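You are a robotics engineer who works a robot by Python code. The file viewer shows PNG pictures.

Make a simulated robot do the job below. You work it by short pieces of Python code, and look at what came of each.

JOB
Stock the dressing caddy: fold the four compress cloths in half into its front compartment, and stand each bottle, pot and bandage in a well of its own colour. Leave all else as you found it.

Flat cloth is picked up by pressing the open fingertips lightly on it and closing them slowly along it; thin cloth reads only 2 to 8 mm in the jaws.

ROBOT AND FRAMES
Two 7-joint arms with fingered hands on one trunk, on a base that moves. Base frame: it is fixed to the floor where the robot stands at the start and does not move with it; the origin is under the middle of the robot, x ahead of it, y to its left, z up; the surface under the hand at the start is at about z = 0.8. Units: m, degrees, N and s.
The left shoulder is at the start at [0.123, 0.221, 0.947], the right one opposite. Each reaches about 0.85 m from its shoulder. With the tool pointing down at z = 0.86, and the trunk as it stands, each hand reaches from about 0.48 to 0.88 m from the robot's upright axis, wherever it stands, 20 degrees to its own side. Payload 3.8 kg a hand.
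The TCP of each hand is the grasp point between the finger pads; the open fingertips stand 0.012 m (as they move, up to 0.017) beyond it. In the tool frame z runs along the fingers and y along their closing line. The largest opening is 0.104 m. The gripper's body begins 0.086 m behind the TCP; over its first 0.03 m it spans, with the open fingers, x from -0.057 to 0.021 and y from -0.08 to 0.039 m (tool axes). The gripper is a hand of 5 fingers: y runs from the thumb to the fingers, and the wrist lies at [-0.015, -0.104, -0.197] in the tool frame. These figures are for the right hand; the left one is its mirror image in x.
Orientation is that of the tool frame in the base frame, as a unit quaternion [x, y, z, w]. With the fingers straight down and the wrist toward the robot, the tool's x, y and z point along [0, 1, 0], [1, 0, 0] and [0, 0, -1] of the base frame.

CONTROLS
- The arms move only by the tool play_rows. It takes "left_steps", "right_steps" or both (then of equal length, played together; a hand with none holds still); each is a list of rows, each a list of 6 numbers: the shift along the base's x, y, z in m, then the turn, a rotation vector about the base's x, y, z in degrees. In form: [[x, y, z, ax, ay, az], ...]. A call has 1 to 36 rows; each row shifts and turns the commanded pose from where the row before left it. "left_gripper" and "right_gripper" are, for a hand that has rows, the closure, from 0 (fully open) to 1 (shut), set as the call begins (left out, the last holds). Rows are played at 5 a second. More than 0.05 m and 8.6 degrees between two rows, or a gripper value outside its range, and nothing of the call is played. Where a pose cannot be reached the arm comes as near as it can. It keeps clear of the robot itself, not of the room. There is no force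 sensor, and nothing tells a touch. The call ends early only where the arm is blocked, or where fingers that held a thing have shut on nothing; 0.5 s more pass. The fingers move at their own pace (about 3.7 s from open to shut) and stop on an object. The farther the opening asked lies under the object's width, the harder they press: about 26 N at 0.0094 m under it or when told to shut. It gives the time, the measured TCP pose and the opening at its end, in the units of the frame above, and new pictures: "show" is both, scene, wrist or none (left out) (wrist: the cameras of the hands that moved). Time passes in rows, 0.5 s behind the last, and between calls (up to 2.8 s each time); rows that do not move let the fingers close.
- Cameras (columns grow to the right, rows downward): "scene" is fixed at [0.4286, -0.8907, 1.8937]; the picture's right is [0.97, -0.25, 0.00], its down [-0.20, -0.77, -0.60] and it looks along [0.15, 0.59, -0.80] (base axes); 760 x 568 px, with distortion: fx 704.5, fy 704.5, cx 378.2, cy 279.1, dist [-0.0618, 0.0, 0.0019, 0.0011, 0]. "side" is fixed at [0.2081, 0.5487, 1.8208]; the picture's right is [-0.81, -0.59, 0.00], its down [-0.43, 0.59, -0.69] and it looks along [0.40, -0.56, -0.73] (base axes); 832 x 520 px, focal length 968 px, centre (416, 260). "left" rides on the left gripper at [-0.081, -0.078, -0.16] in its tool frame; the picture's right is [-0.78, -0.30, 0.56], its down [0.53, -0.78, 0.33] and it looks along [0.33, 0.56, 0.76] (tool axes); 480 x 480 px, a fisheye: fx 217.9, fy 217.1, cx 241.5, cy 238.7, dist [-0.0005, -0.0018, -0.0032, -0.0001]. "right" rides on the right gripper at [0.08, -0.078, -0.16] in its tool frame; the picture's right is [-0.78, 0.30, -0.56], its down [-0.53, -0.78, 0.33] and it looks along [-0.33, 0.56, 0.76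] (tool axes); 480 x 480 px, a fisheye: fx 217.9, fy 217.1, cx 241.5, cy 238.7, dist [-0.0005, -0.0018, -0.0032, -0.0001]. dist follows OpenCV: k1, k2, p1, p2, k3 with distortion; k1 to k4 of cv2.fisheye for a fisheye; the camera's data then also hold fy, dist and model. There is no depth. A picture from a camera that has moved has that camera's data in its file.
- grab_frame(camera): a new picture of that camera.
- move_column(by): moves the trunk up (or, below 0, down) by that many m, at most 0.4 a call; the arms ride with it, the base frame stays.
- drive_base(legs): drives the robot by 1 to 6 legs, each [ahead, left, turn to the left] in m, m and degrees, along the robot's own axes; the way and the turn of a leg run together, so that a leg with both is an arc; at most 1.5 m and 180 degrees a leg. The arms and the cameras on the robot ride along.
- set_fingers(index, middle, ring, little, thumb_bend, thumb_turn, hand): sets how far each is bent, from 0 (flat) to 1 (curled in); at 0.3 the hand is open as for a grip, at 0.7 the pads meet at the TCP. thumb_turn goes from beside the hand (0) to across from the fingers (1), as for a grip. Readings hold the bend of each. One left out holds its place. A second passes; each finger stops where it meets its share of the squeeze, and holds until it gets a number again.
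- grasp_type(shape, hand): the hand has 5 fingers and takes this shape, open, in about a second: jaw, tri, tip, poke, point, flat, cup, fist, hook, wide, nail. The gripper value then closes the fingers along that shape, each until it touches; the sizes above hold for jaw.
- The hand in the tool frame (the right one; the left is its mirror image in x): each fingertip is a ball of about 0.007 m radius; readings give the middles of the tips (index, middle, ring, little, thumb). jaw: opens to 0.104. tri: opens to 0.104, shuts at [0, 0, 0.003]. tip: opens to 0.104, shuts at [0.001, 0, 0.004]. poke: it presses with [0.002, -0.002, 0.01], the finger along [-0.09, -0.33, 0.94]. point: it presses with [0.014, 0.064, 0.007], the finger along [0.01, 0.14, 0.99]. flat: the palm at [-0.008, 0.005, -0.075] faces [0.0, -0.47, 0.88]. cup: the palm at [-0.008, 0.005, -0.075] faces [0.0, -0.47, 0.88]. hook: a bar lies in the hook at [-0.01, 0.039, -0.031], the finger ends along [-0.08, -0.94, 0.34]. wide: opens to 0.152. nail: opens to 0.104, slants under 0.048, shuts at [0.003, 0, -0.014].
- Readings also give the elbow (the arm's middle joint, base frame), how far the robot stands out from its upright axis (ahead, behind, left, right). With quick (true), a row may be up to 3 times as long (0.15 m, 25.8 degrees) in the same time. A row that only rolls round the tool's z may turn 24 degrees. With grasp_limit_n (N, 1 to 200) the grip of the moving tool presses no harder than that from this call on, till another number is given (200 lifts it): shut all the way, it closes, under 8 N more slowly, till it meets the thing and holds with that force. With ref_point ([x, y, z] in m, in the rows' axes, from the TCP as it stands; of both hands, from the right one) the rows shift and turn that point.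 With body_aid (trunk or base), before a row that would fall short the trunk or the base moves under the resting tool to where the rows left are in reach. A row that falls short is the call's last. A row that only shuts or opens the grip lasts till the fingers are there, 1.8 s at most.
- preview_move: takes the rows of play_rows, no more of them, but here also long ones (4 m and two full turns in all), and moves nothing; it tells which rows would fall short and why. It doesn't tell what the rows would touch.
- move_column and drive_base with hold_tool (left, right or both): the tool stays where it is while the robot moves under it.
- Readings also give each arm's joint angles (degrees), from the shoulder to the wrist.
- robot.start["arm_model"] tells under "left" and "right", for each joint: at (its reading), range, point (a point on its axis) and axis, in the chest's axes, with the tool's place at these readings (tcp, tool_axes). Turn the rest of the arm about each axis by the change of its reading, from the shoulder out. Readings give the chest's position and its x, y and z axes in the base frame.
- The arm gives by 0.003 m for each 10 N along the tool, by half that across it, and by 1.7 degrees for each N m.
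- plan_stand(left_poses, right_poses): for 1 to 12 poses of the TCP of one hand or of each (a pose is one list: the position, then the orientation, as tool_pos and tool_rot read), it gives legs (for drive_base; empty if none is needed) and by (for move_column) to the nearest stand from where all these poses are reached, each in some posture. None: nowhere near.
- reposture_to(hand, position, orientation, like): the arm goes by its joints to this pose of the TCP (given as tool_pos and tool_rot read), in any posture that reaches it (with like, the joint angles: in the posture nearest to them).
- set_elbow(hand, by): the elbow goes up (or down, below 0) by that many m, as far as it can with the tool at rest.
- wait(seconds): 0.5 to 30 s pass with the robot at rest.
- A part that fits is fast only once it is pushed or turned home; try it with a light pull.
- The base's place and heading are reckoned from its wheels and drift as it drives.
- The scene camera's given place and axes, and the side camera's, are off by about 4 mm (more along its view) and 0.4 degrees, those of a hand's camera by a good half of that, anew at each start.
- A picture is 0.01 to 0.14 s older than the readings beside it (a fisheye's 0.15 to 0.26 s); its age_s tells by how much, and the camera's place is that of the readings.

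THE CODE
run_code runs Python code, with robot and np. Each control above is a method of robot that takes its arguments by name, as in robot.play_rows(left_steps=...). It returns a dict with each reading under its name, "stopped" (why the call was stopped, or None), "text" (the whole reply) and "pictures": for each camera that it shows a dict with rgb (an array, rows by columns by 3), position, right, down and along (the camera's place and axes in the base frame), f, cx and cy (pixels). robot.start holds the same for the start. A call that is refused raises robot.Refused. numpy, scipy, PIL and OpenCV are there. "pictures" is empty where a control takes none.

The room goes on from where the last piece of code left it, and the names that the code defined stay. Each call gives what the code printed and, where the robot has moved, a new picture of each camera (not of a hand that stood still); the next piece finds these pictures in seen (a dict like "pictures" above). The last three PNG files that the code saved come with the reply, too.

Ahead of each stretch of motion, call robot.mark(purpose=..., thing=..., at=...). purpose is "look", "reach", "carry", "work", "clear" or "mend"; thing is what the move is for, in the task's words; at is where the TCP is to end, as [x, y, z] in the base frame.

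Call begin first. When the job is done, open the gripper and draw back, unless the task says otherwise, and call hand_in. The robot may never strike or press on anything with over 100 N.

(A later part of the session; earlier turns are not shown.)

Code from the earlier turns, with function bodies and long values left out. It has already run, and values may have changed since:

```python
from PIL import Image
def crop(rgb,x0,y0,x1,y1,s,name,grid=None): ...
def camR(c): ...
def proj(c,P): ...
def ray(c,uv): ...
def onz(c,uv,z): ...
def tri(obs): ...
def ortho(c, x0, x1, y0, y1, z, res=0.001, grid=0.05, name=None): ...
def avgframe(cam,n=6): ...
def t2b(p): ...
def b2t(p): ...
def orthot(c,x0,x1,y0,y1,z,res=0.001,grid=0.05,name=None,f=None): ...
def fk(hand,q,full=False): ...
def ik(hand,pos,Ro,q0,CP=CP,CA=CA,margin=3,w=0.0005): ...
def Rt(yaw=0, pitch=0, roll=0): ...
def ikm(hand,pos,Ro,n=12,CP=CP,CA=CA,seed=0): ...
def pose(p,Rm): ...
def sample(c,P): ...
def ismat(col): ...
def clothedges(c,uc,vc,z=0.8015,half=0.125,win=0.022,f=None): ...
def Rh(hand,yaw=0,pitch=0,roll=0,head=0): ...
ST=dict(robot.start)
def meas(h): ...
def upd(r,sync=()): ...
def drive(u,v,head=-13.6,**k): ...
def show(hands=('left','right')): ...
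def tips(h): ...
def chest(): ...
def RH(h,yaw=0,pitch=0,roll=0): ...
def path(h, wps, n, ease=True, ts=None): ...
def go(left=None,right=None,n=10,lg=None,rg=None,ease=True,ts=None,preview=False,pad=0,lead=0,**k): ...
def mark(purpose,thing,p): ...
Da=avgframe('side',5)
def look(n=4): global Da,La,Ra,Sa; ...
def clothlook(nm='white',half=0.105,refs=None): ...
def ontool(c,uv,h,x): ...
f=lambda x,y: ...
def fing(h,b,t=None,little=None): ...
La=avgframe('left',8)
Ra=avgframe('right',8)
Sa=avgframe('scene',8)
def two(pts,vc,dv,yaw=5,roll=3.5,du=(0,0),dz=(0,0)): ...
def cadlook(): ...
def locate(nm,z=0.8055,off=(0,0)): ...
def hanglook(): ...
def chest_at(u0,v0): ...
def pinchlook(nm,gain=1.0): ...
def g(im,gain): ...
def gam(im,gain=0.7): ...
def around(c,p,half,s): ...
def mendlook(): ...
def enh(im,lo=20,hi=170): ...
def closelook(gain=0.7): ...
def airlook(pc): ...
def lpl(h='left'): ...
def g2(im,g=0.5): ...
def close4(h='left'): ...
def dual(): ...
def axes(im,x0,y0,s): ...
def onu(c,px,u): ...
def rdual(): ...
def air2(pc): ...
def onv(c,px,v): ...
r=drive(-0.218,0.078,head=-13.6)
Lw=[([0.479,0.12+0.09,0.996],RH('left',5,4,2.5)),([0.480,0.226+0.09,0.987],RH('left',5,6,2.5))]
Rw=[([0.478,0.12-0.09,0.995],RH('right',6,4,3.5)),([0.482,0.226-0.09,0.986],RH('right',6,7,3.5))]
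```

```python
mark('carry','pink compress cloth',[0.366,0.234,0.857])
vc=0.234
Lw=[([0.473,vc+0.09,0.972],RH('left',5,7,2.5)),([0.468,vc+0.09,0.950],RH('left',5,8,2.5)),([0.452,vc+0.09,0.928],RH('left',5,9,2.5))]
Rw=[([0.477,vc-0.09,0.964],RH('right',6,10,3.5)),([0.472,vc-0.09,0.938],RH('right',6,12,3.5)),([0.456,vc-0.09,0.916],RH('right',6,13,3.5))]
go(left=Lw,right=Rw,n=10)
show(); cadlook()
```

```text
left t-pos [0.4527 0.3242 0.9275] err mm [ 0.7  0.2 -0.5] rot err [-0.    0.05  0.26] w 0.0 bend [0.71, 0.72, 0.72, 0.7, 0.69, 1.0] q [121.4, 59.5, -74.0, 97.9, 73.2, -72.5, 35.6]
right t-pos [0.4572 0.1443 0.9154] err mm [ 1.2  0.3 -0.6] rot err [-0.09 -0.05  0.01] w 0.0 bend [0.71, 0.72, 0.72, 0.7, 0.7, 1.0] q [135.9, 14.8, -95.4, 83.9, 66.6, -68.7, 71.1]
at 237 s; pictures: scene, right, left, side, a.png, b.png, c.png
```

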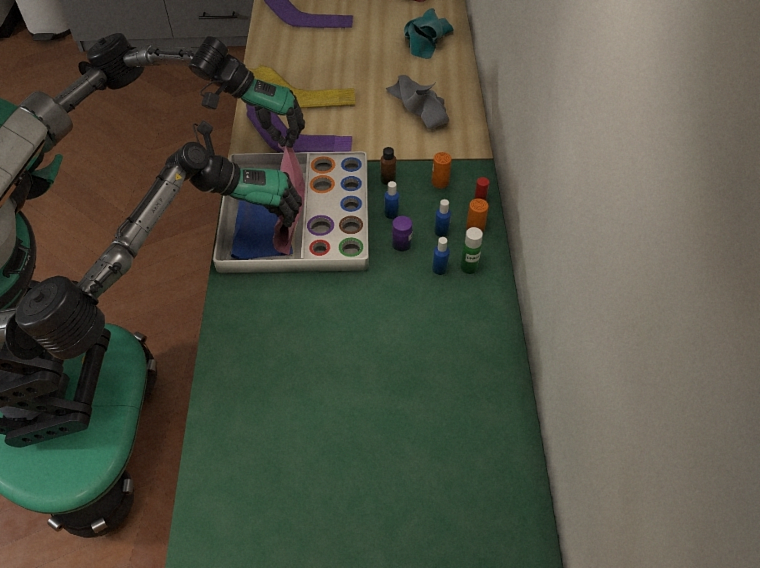

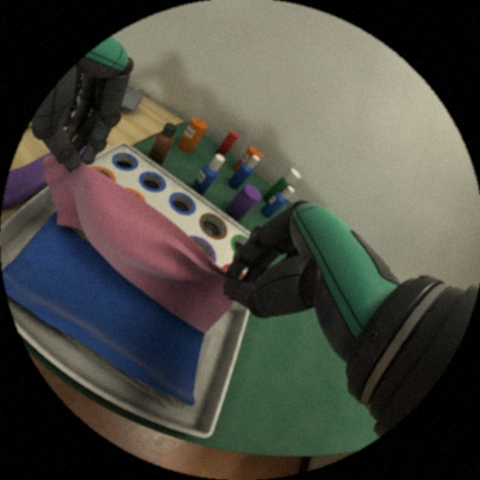

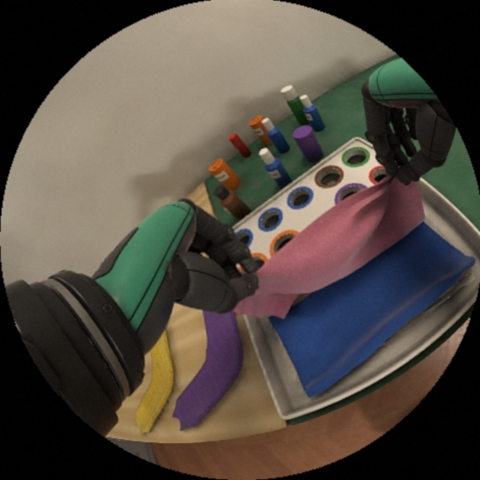

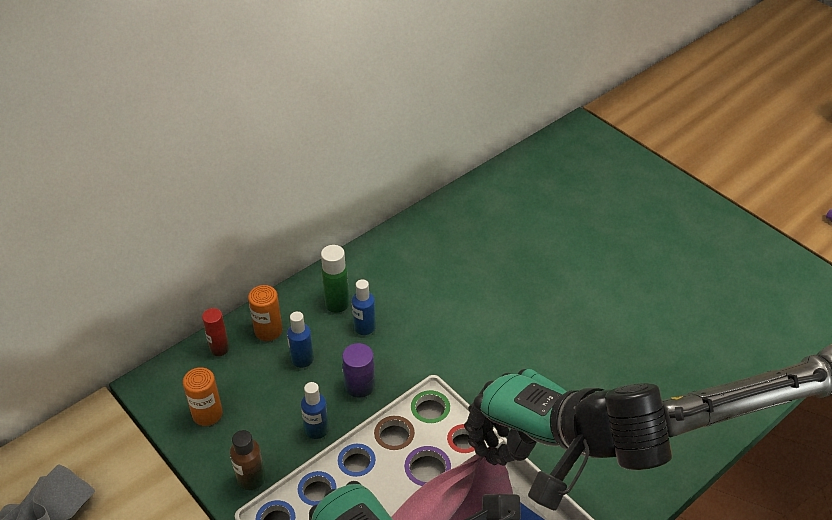

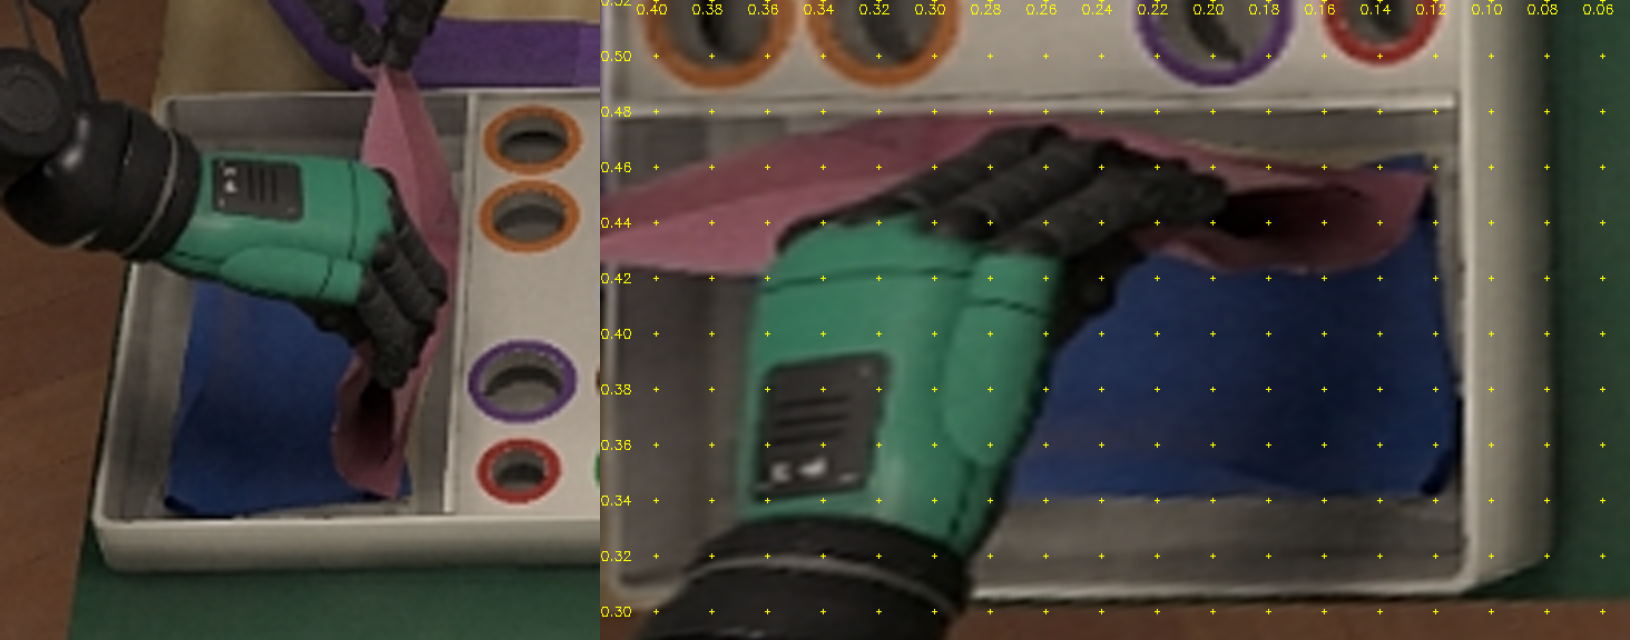

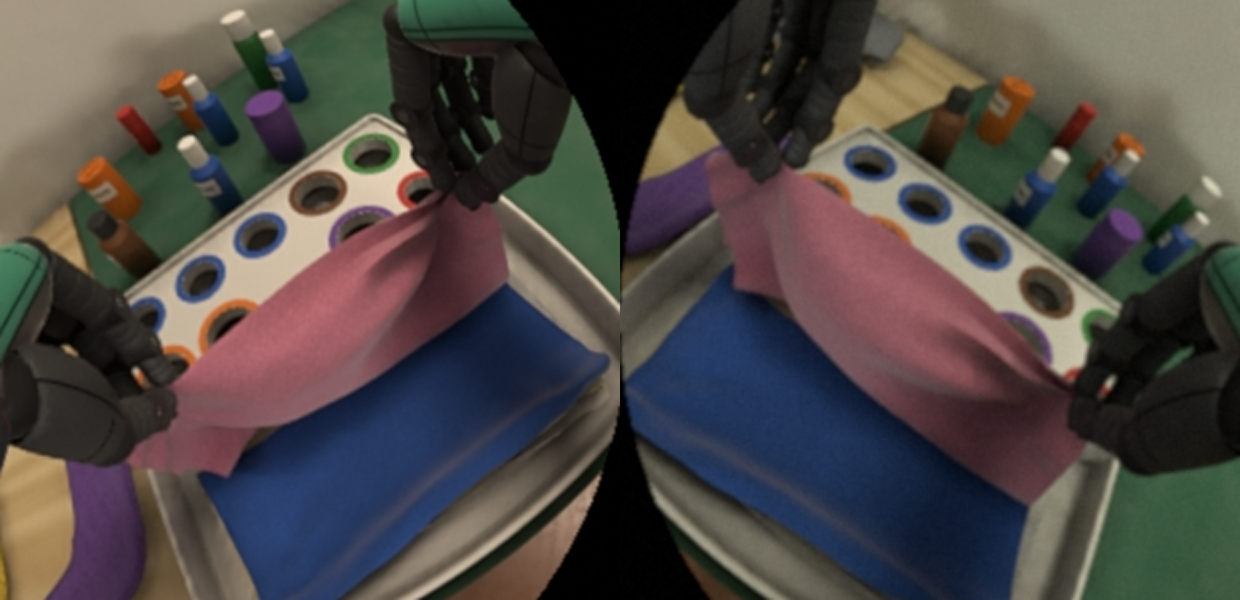

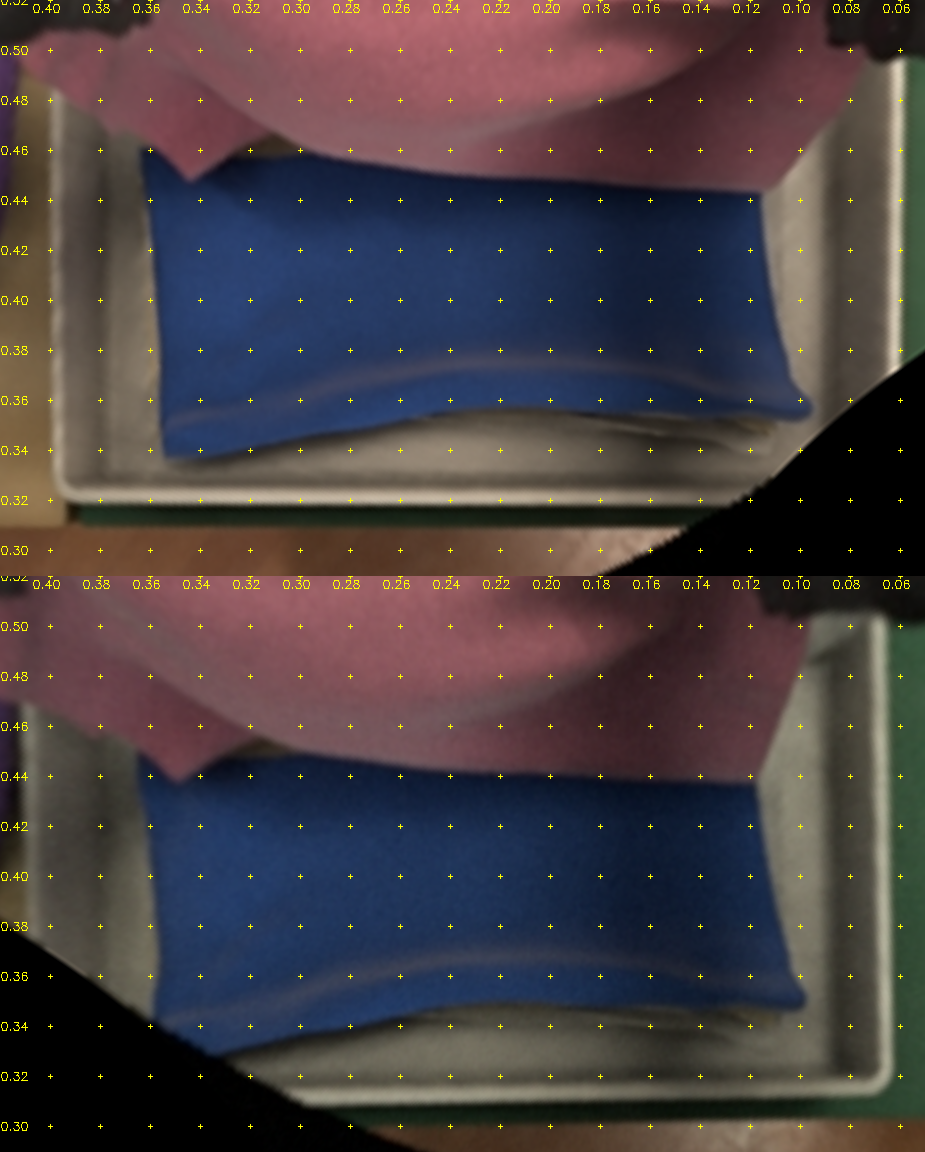

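```python
look(12)
A=axes(g2(crop(La['rgb'],220,255,340,345,7,'t.png'),0.8),220,255,7)
B=axes(g2(crop(Ra['rgb'],20,150,140,270,7,'t.png'),0.8),20,150,7)
C=axes(g2(crop(Sa['rgb'],255,130,325,270,7,'t.png'),0.8),255,130,7)
Image.fromarray(A).save('a.png');Image.fromarray(B).save('b.png');Image.fromarray(C).save('c.png')
```

```text
at 237 s; pictures: a.png, b.png, c.png
```

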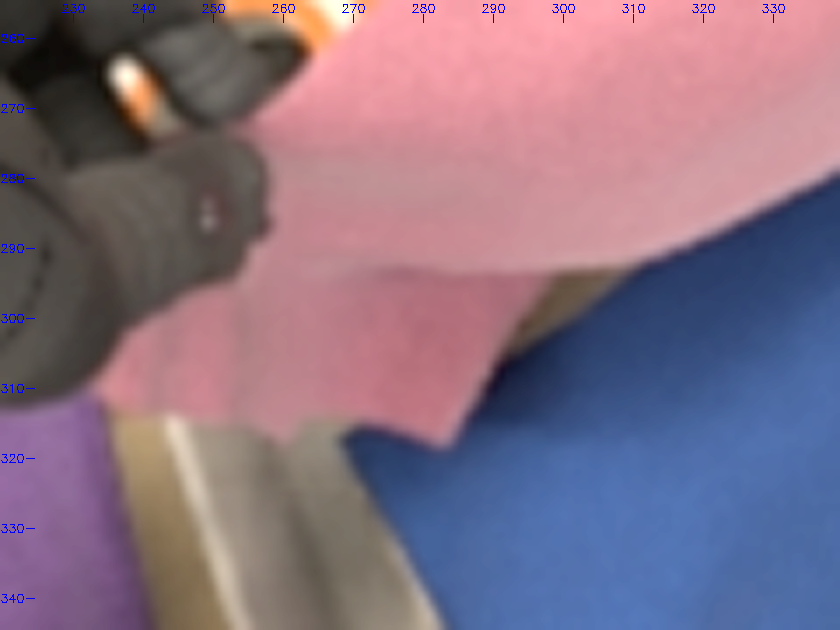

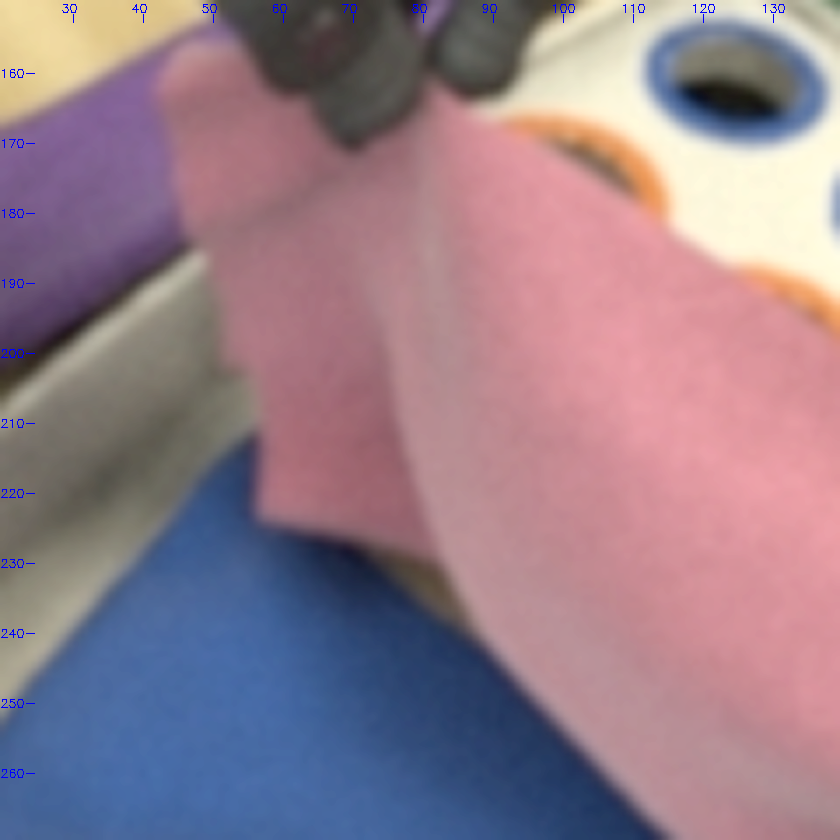

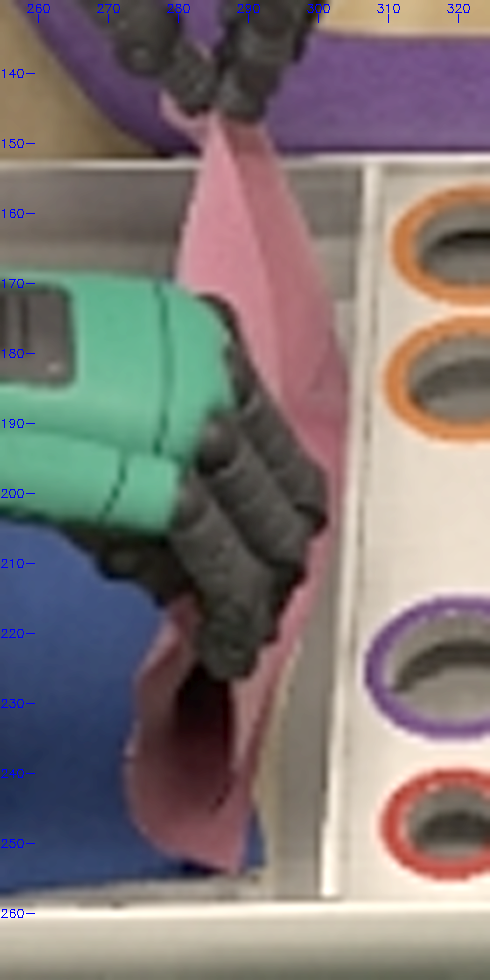

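```python
mark('mend','pink compress cloth',[0.470,0.324,0.967])
Lw=[([0.470,vc+0.09,0.967],RH('left',20,11,2.5))]
go(left=Lw,n=6,preview=True)
go(left=Lw,n=6)
show(); 
def leftend():
    look(10)
    A=axes(g2(crop(La['rgb'],200,235,340,365,5,'t.png'),0.8),200,235,5)
    C=axes(g2(crop(Sa['rgb'],225,130,335,260,5,'t.png'),0.8),225,130,5)
    B=axes(g2(crop(Ra['rgb'],10,130,140,260,5,'t.png'),0.8),10,130,5)
    D=np.vstack([g2(orthot(c,0.31,0.52,0.05,0.42,0.818,res=0.0004,grid=0.02),0.85) for c in(La,Ra)])
    Image.fromarray(np.hstack([A,B,C])).save('a.png');Image.fromarray(D).save('b.png')
leftend()
```

```text
left max row [0.01  3.468]
every row is in reach
left fingertips at the last pose, as now bent (base frame): [[0.536, 0.195, 0.966], [0.542, 0.212, 0.966], [0.55, 0.225, 0.969], [0.564, 0.236, 0.979], [0.527, 0.207, 0.964]]
left t-pos [0.4709 0.3244 0.9671] err mm [0.9 0.4 0.1] rot err [0.06 0.23 0.05] w 0.0 bend [0.71, 0.72, 0.72, 0.7, 0.69, 1.0] q [121.6, 55.5, -69.0, 85.7, 85.7, -70.6, 11.9]
right t-pos [0.4572 0.1443 0.9155] err mm [ 1.2  0.3 -0.5] rot err [-0.09 -0.05  0.01] w 0.0 bend [0.71, 0.72, 0.72, 0.7, 0.7, 1.0] q [135.9, 14.8, -95.4, 83.9, 66.6, -68.7, 71.0]
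at 239 s; pictures: scene, left, side, t.png, a.png, b.png
```

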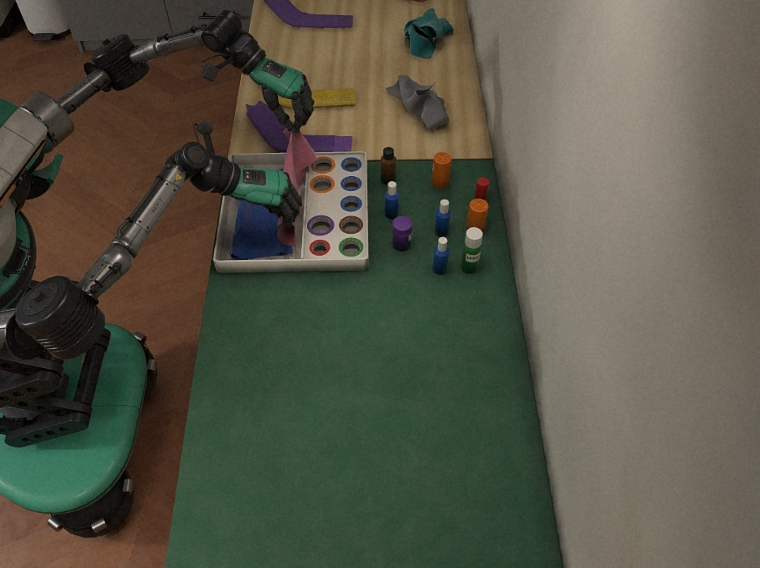

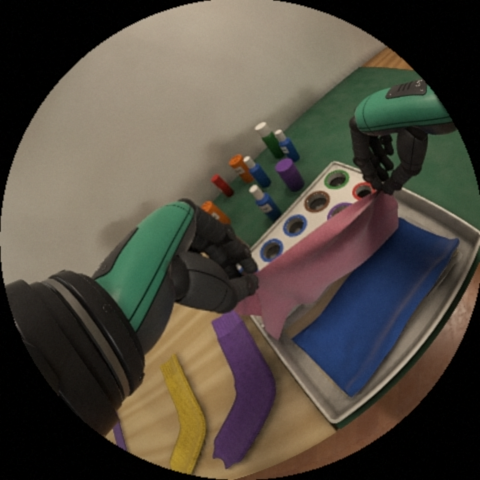

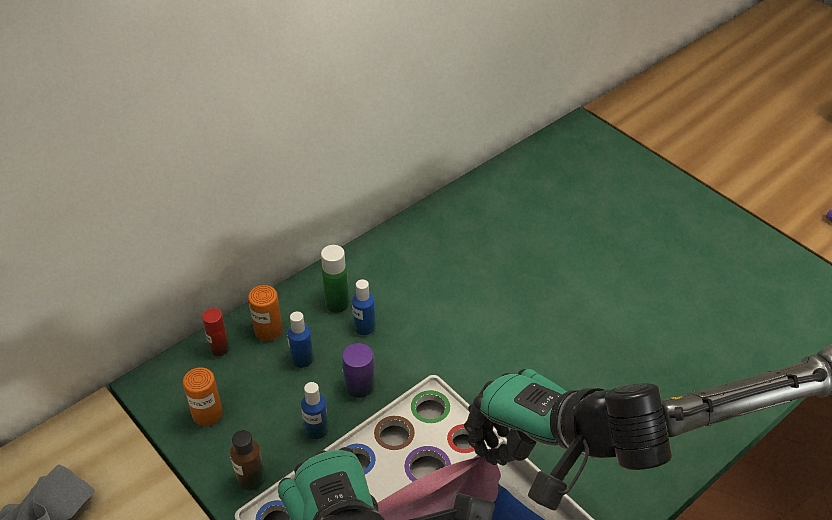

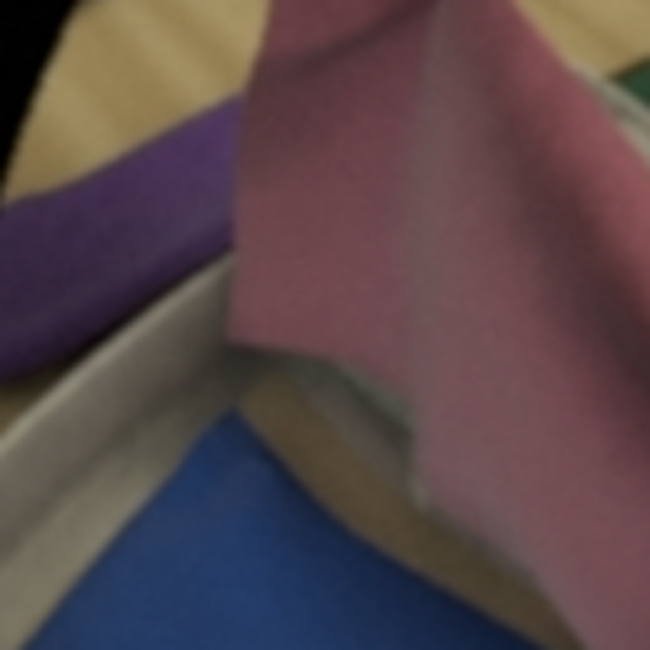

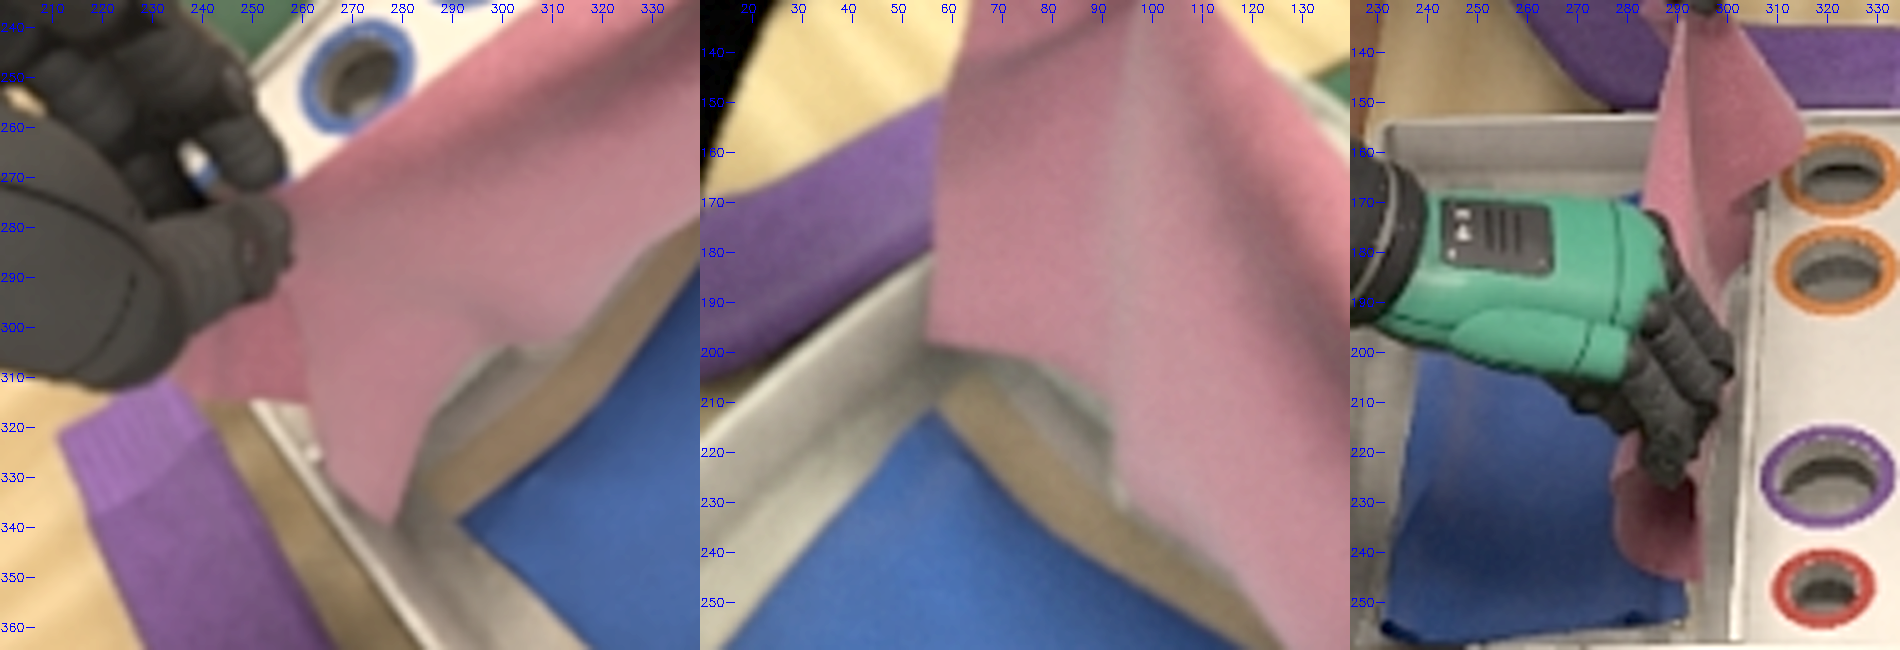

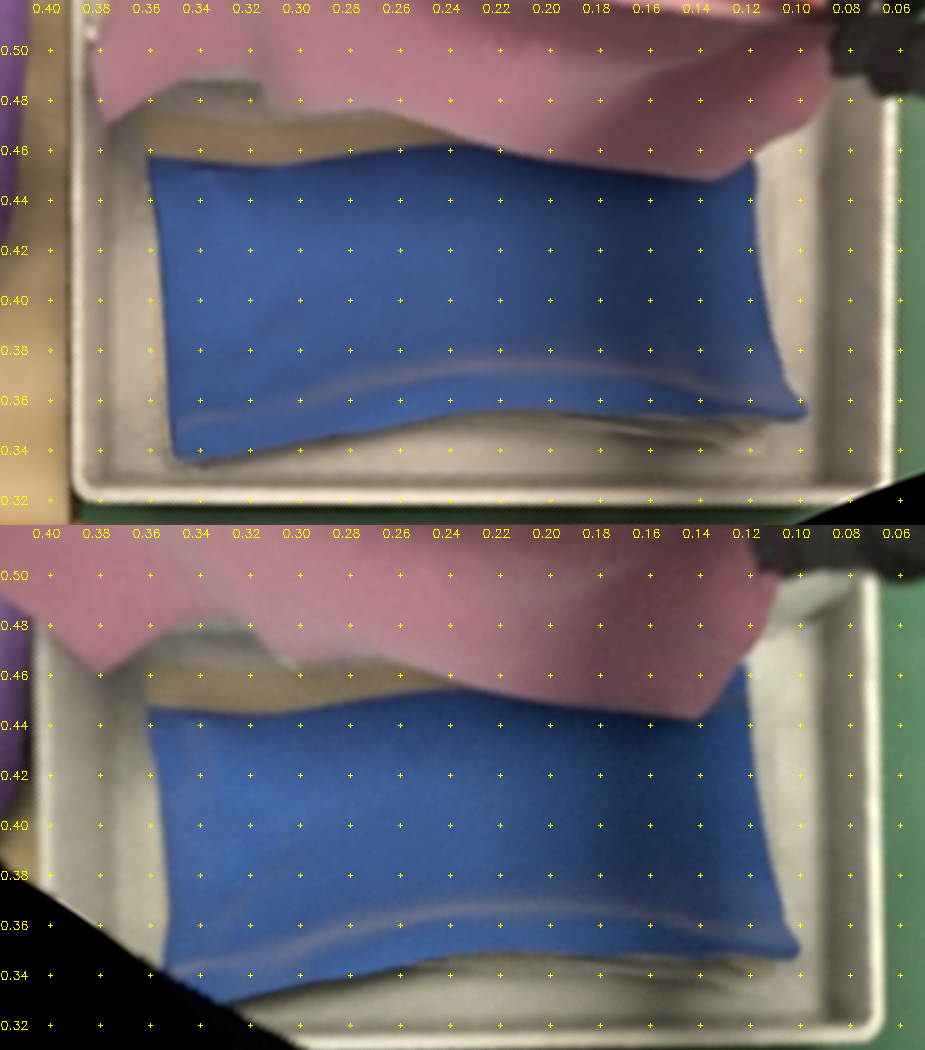

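```python
mark('carry','pink compress cloth',[0.368,0.232,0.857])
vl,vr=0.321,0.142
Lw=[([0.469,vl+0.001,0.945],RH('left',20,11,2.5)),([0.442,vl,0.928],RH('left',18,12,2.5)),([0.410,vl,0.902],RH('left',15,13,2.5))]
Rw=[([0.456,0.144,0.914],RH('right',6,13,3.5)),([0.440,vr,0.904],RH('right',6,13,3.5)),([0.414,vr,0.886],RH('right',6,14,3.5))]
go(left=Lw,right=Rw,n=11,ts=[0.3,0.6,1])
show(); leftend()
```

```text
left t-pos [0.4108 0.3212 0.9016] err mm [ 0.8  0.2 -0.4] rot err [-0.11  0.37 -0.23] w 0.0 bend [0.71, 0.72, 0.72, 0.7, 0.69, 1.0] q [115.6, 70.9, -71.7, 110.3, 78.3, -62.7, 28.2]
right t-pos [0.4147 0.142  0.8855] err mm [ 0.7  0.  -0.5] rot err [-0.18 -0.06 -0.05] w 0.0 bend [0.71, 0.72, 0.72, 0.7, 0.7, 1.0] q [135.3, 18.9, -96.5, 97.3, 61.2, -71.4, 80.8]
at 243 s; pictures: scene, right, left, side, t.png, a.png, b.png
```

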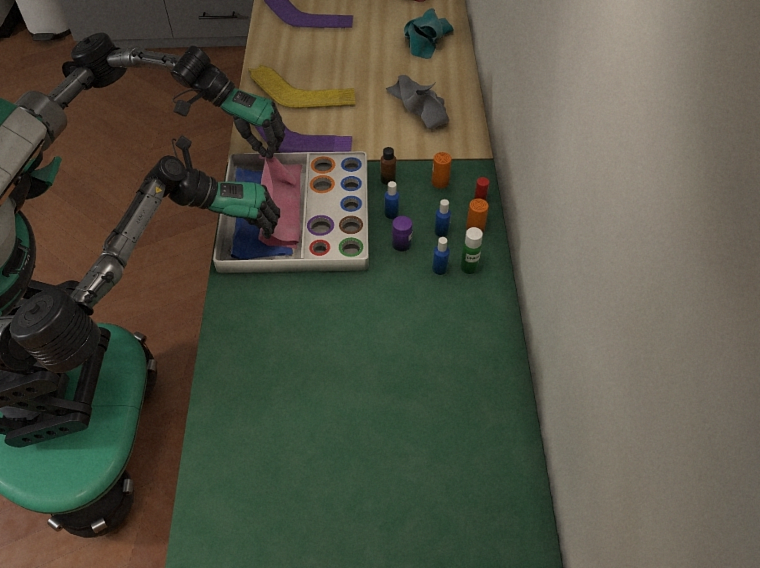

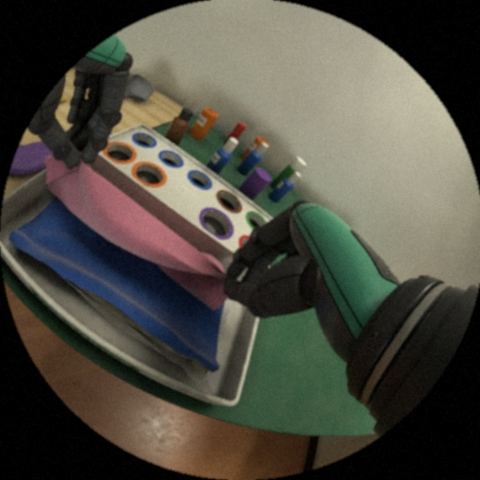

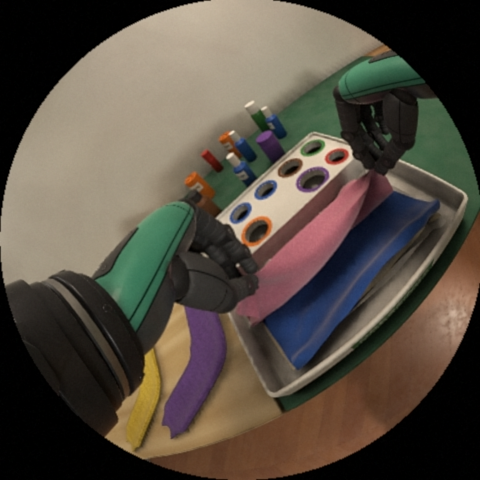

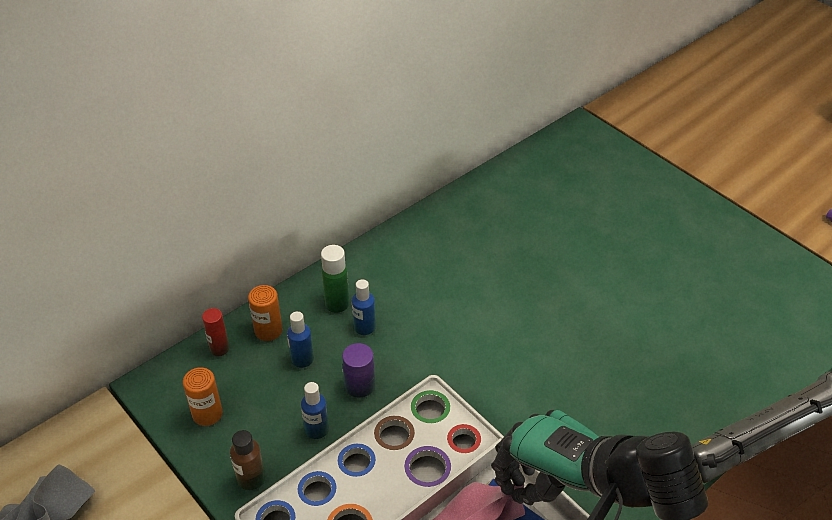

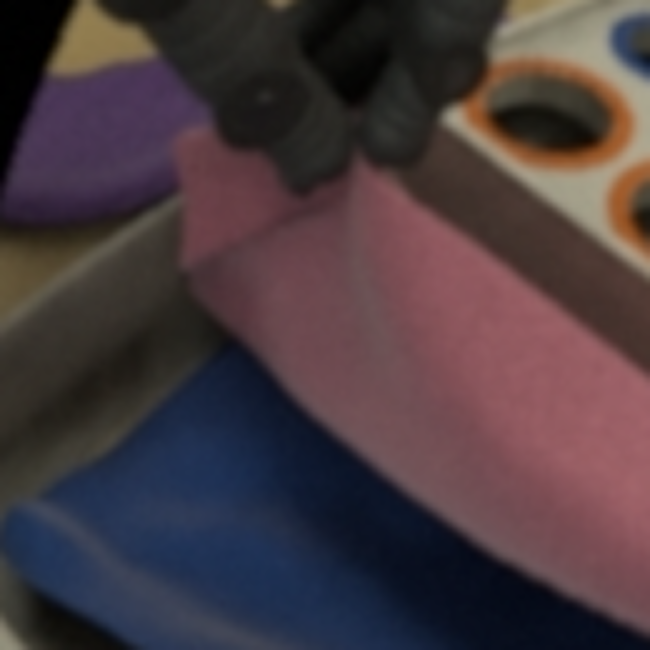

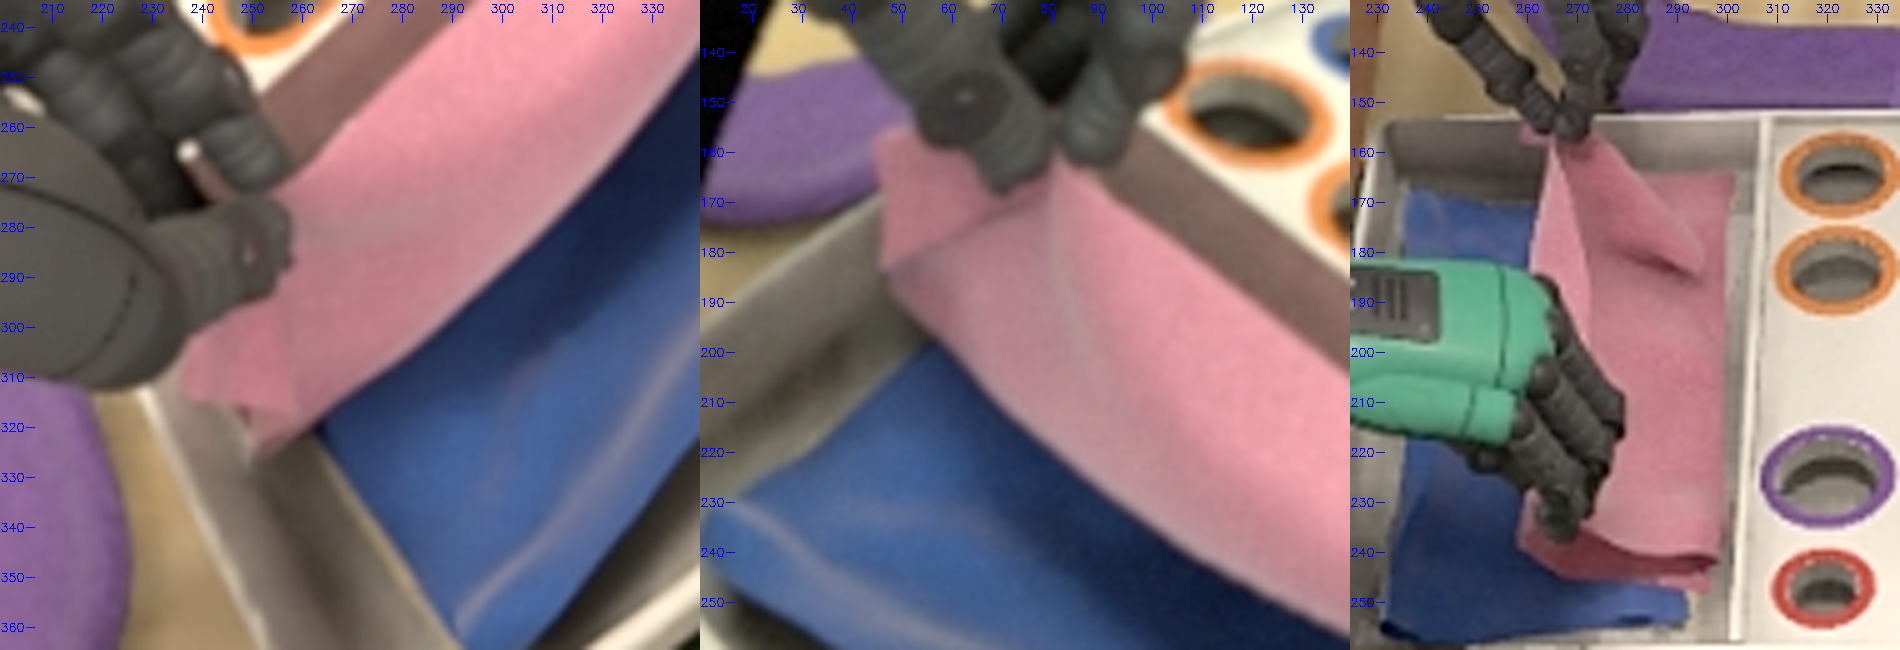

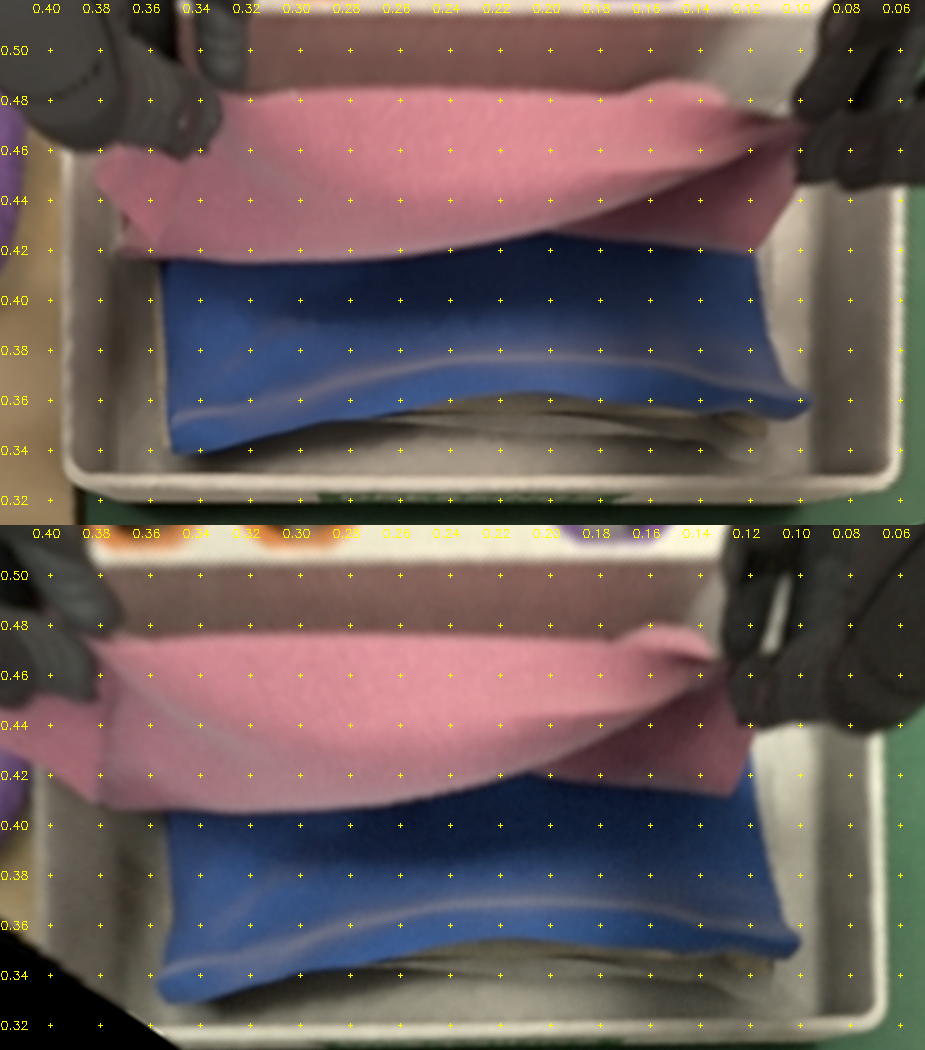

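```python
Lw=[([0.382,0.318,0.875],RH('left',12,15,2.5)),([0.364,0.316,0.856],RH('left',9,16,2.5))]
Rw=[([0.387,0.138,0.869],RH('right',6,15,3.5)),([0.368,0.135,0.855],RH('right',6,16,3.5))]
go(left=Lw,right=Rw,n=8)
show(); cadlook()
```

```text
left t-pos [0.364  0.3156 0.8563] err mm [-0.  -0.4  0.3] rot err [ 0.05  0.24 -0.12] w 0.0 bend [0.71, 0.72, 0.72, 0.7, 0.69, 1.0] q [110.0, 80.8, -73.6, 127.6, 64.3, -58.4, 45.6]
right t-pos [0.3689 0.1351 0.8542] err mm [ 0.9  0.1 -0.8] rot err [-0.01  0.43 -0.24] w 0.0 bend [0.71, 0.72, 0.72, 0.7, 0.7, 1.0] q [135.3, 22.4, -99.5, 110.5, 55.5, -73.9, 91.6]
at 245 s; pictures: scene, right, left, side, a.png, b.png, c.png
```

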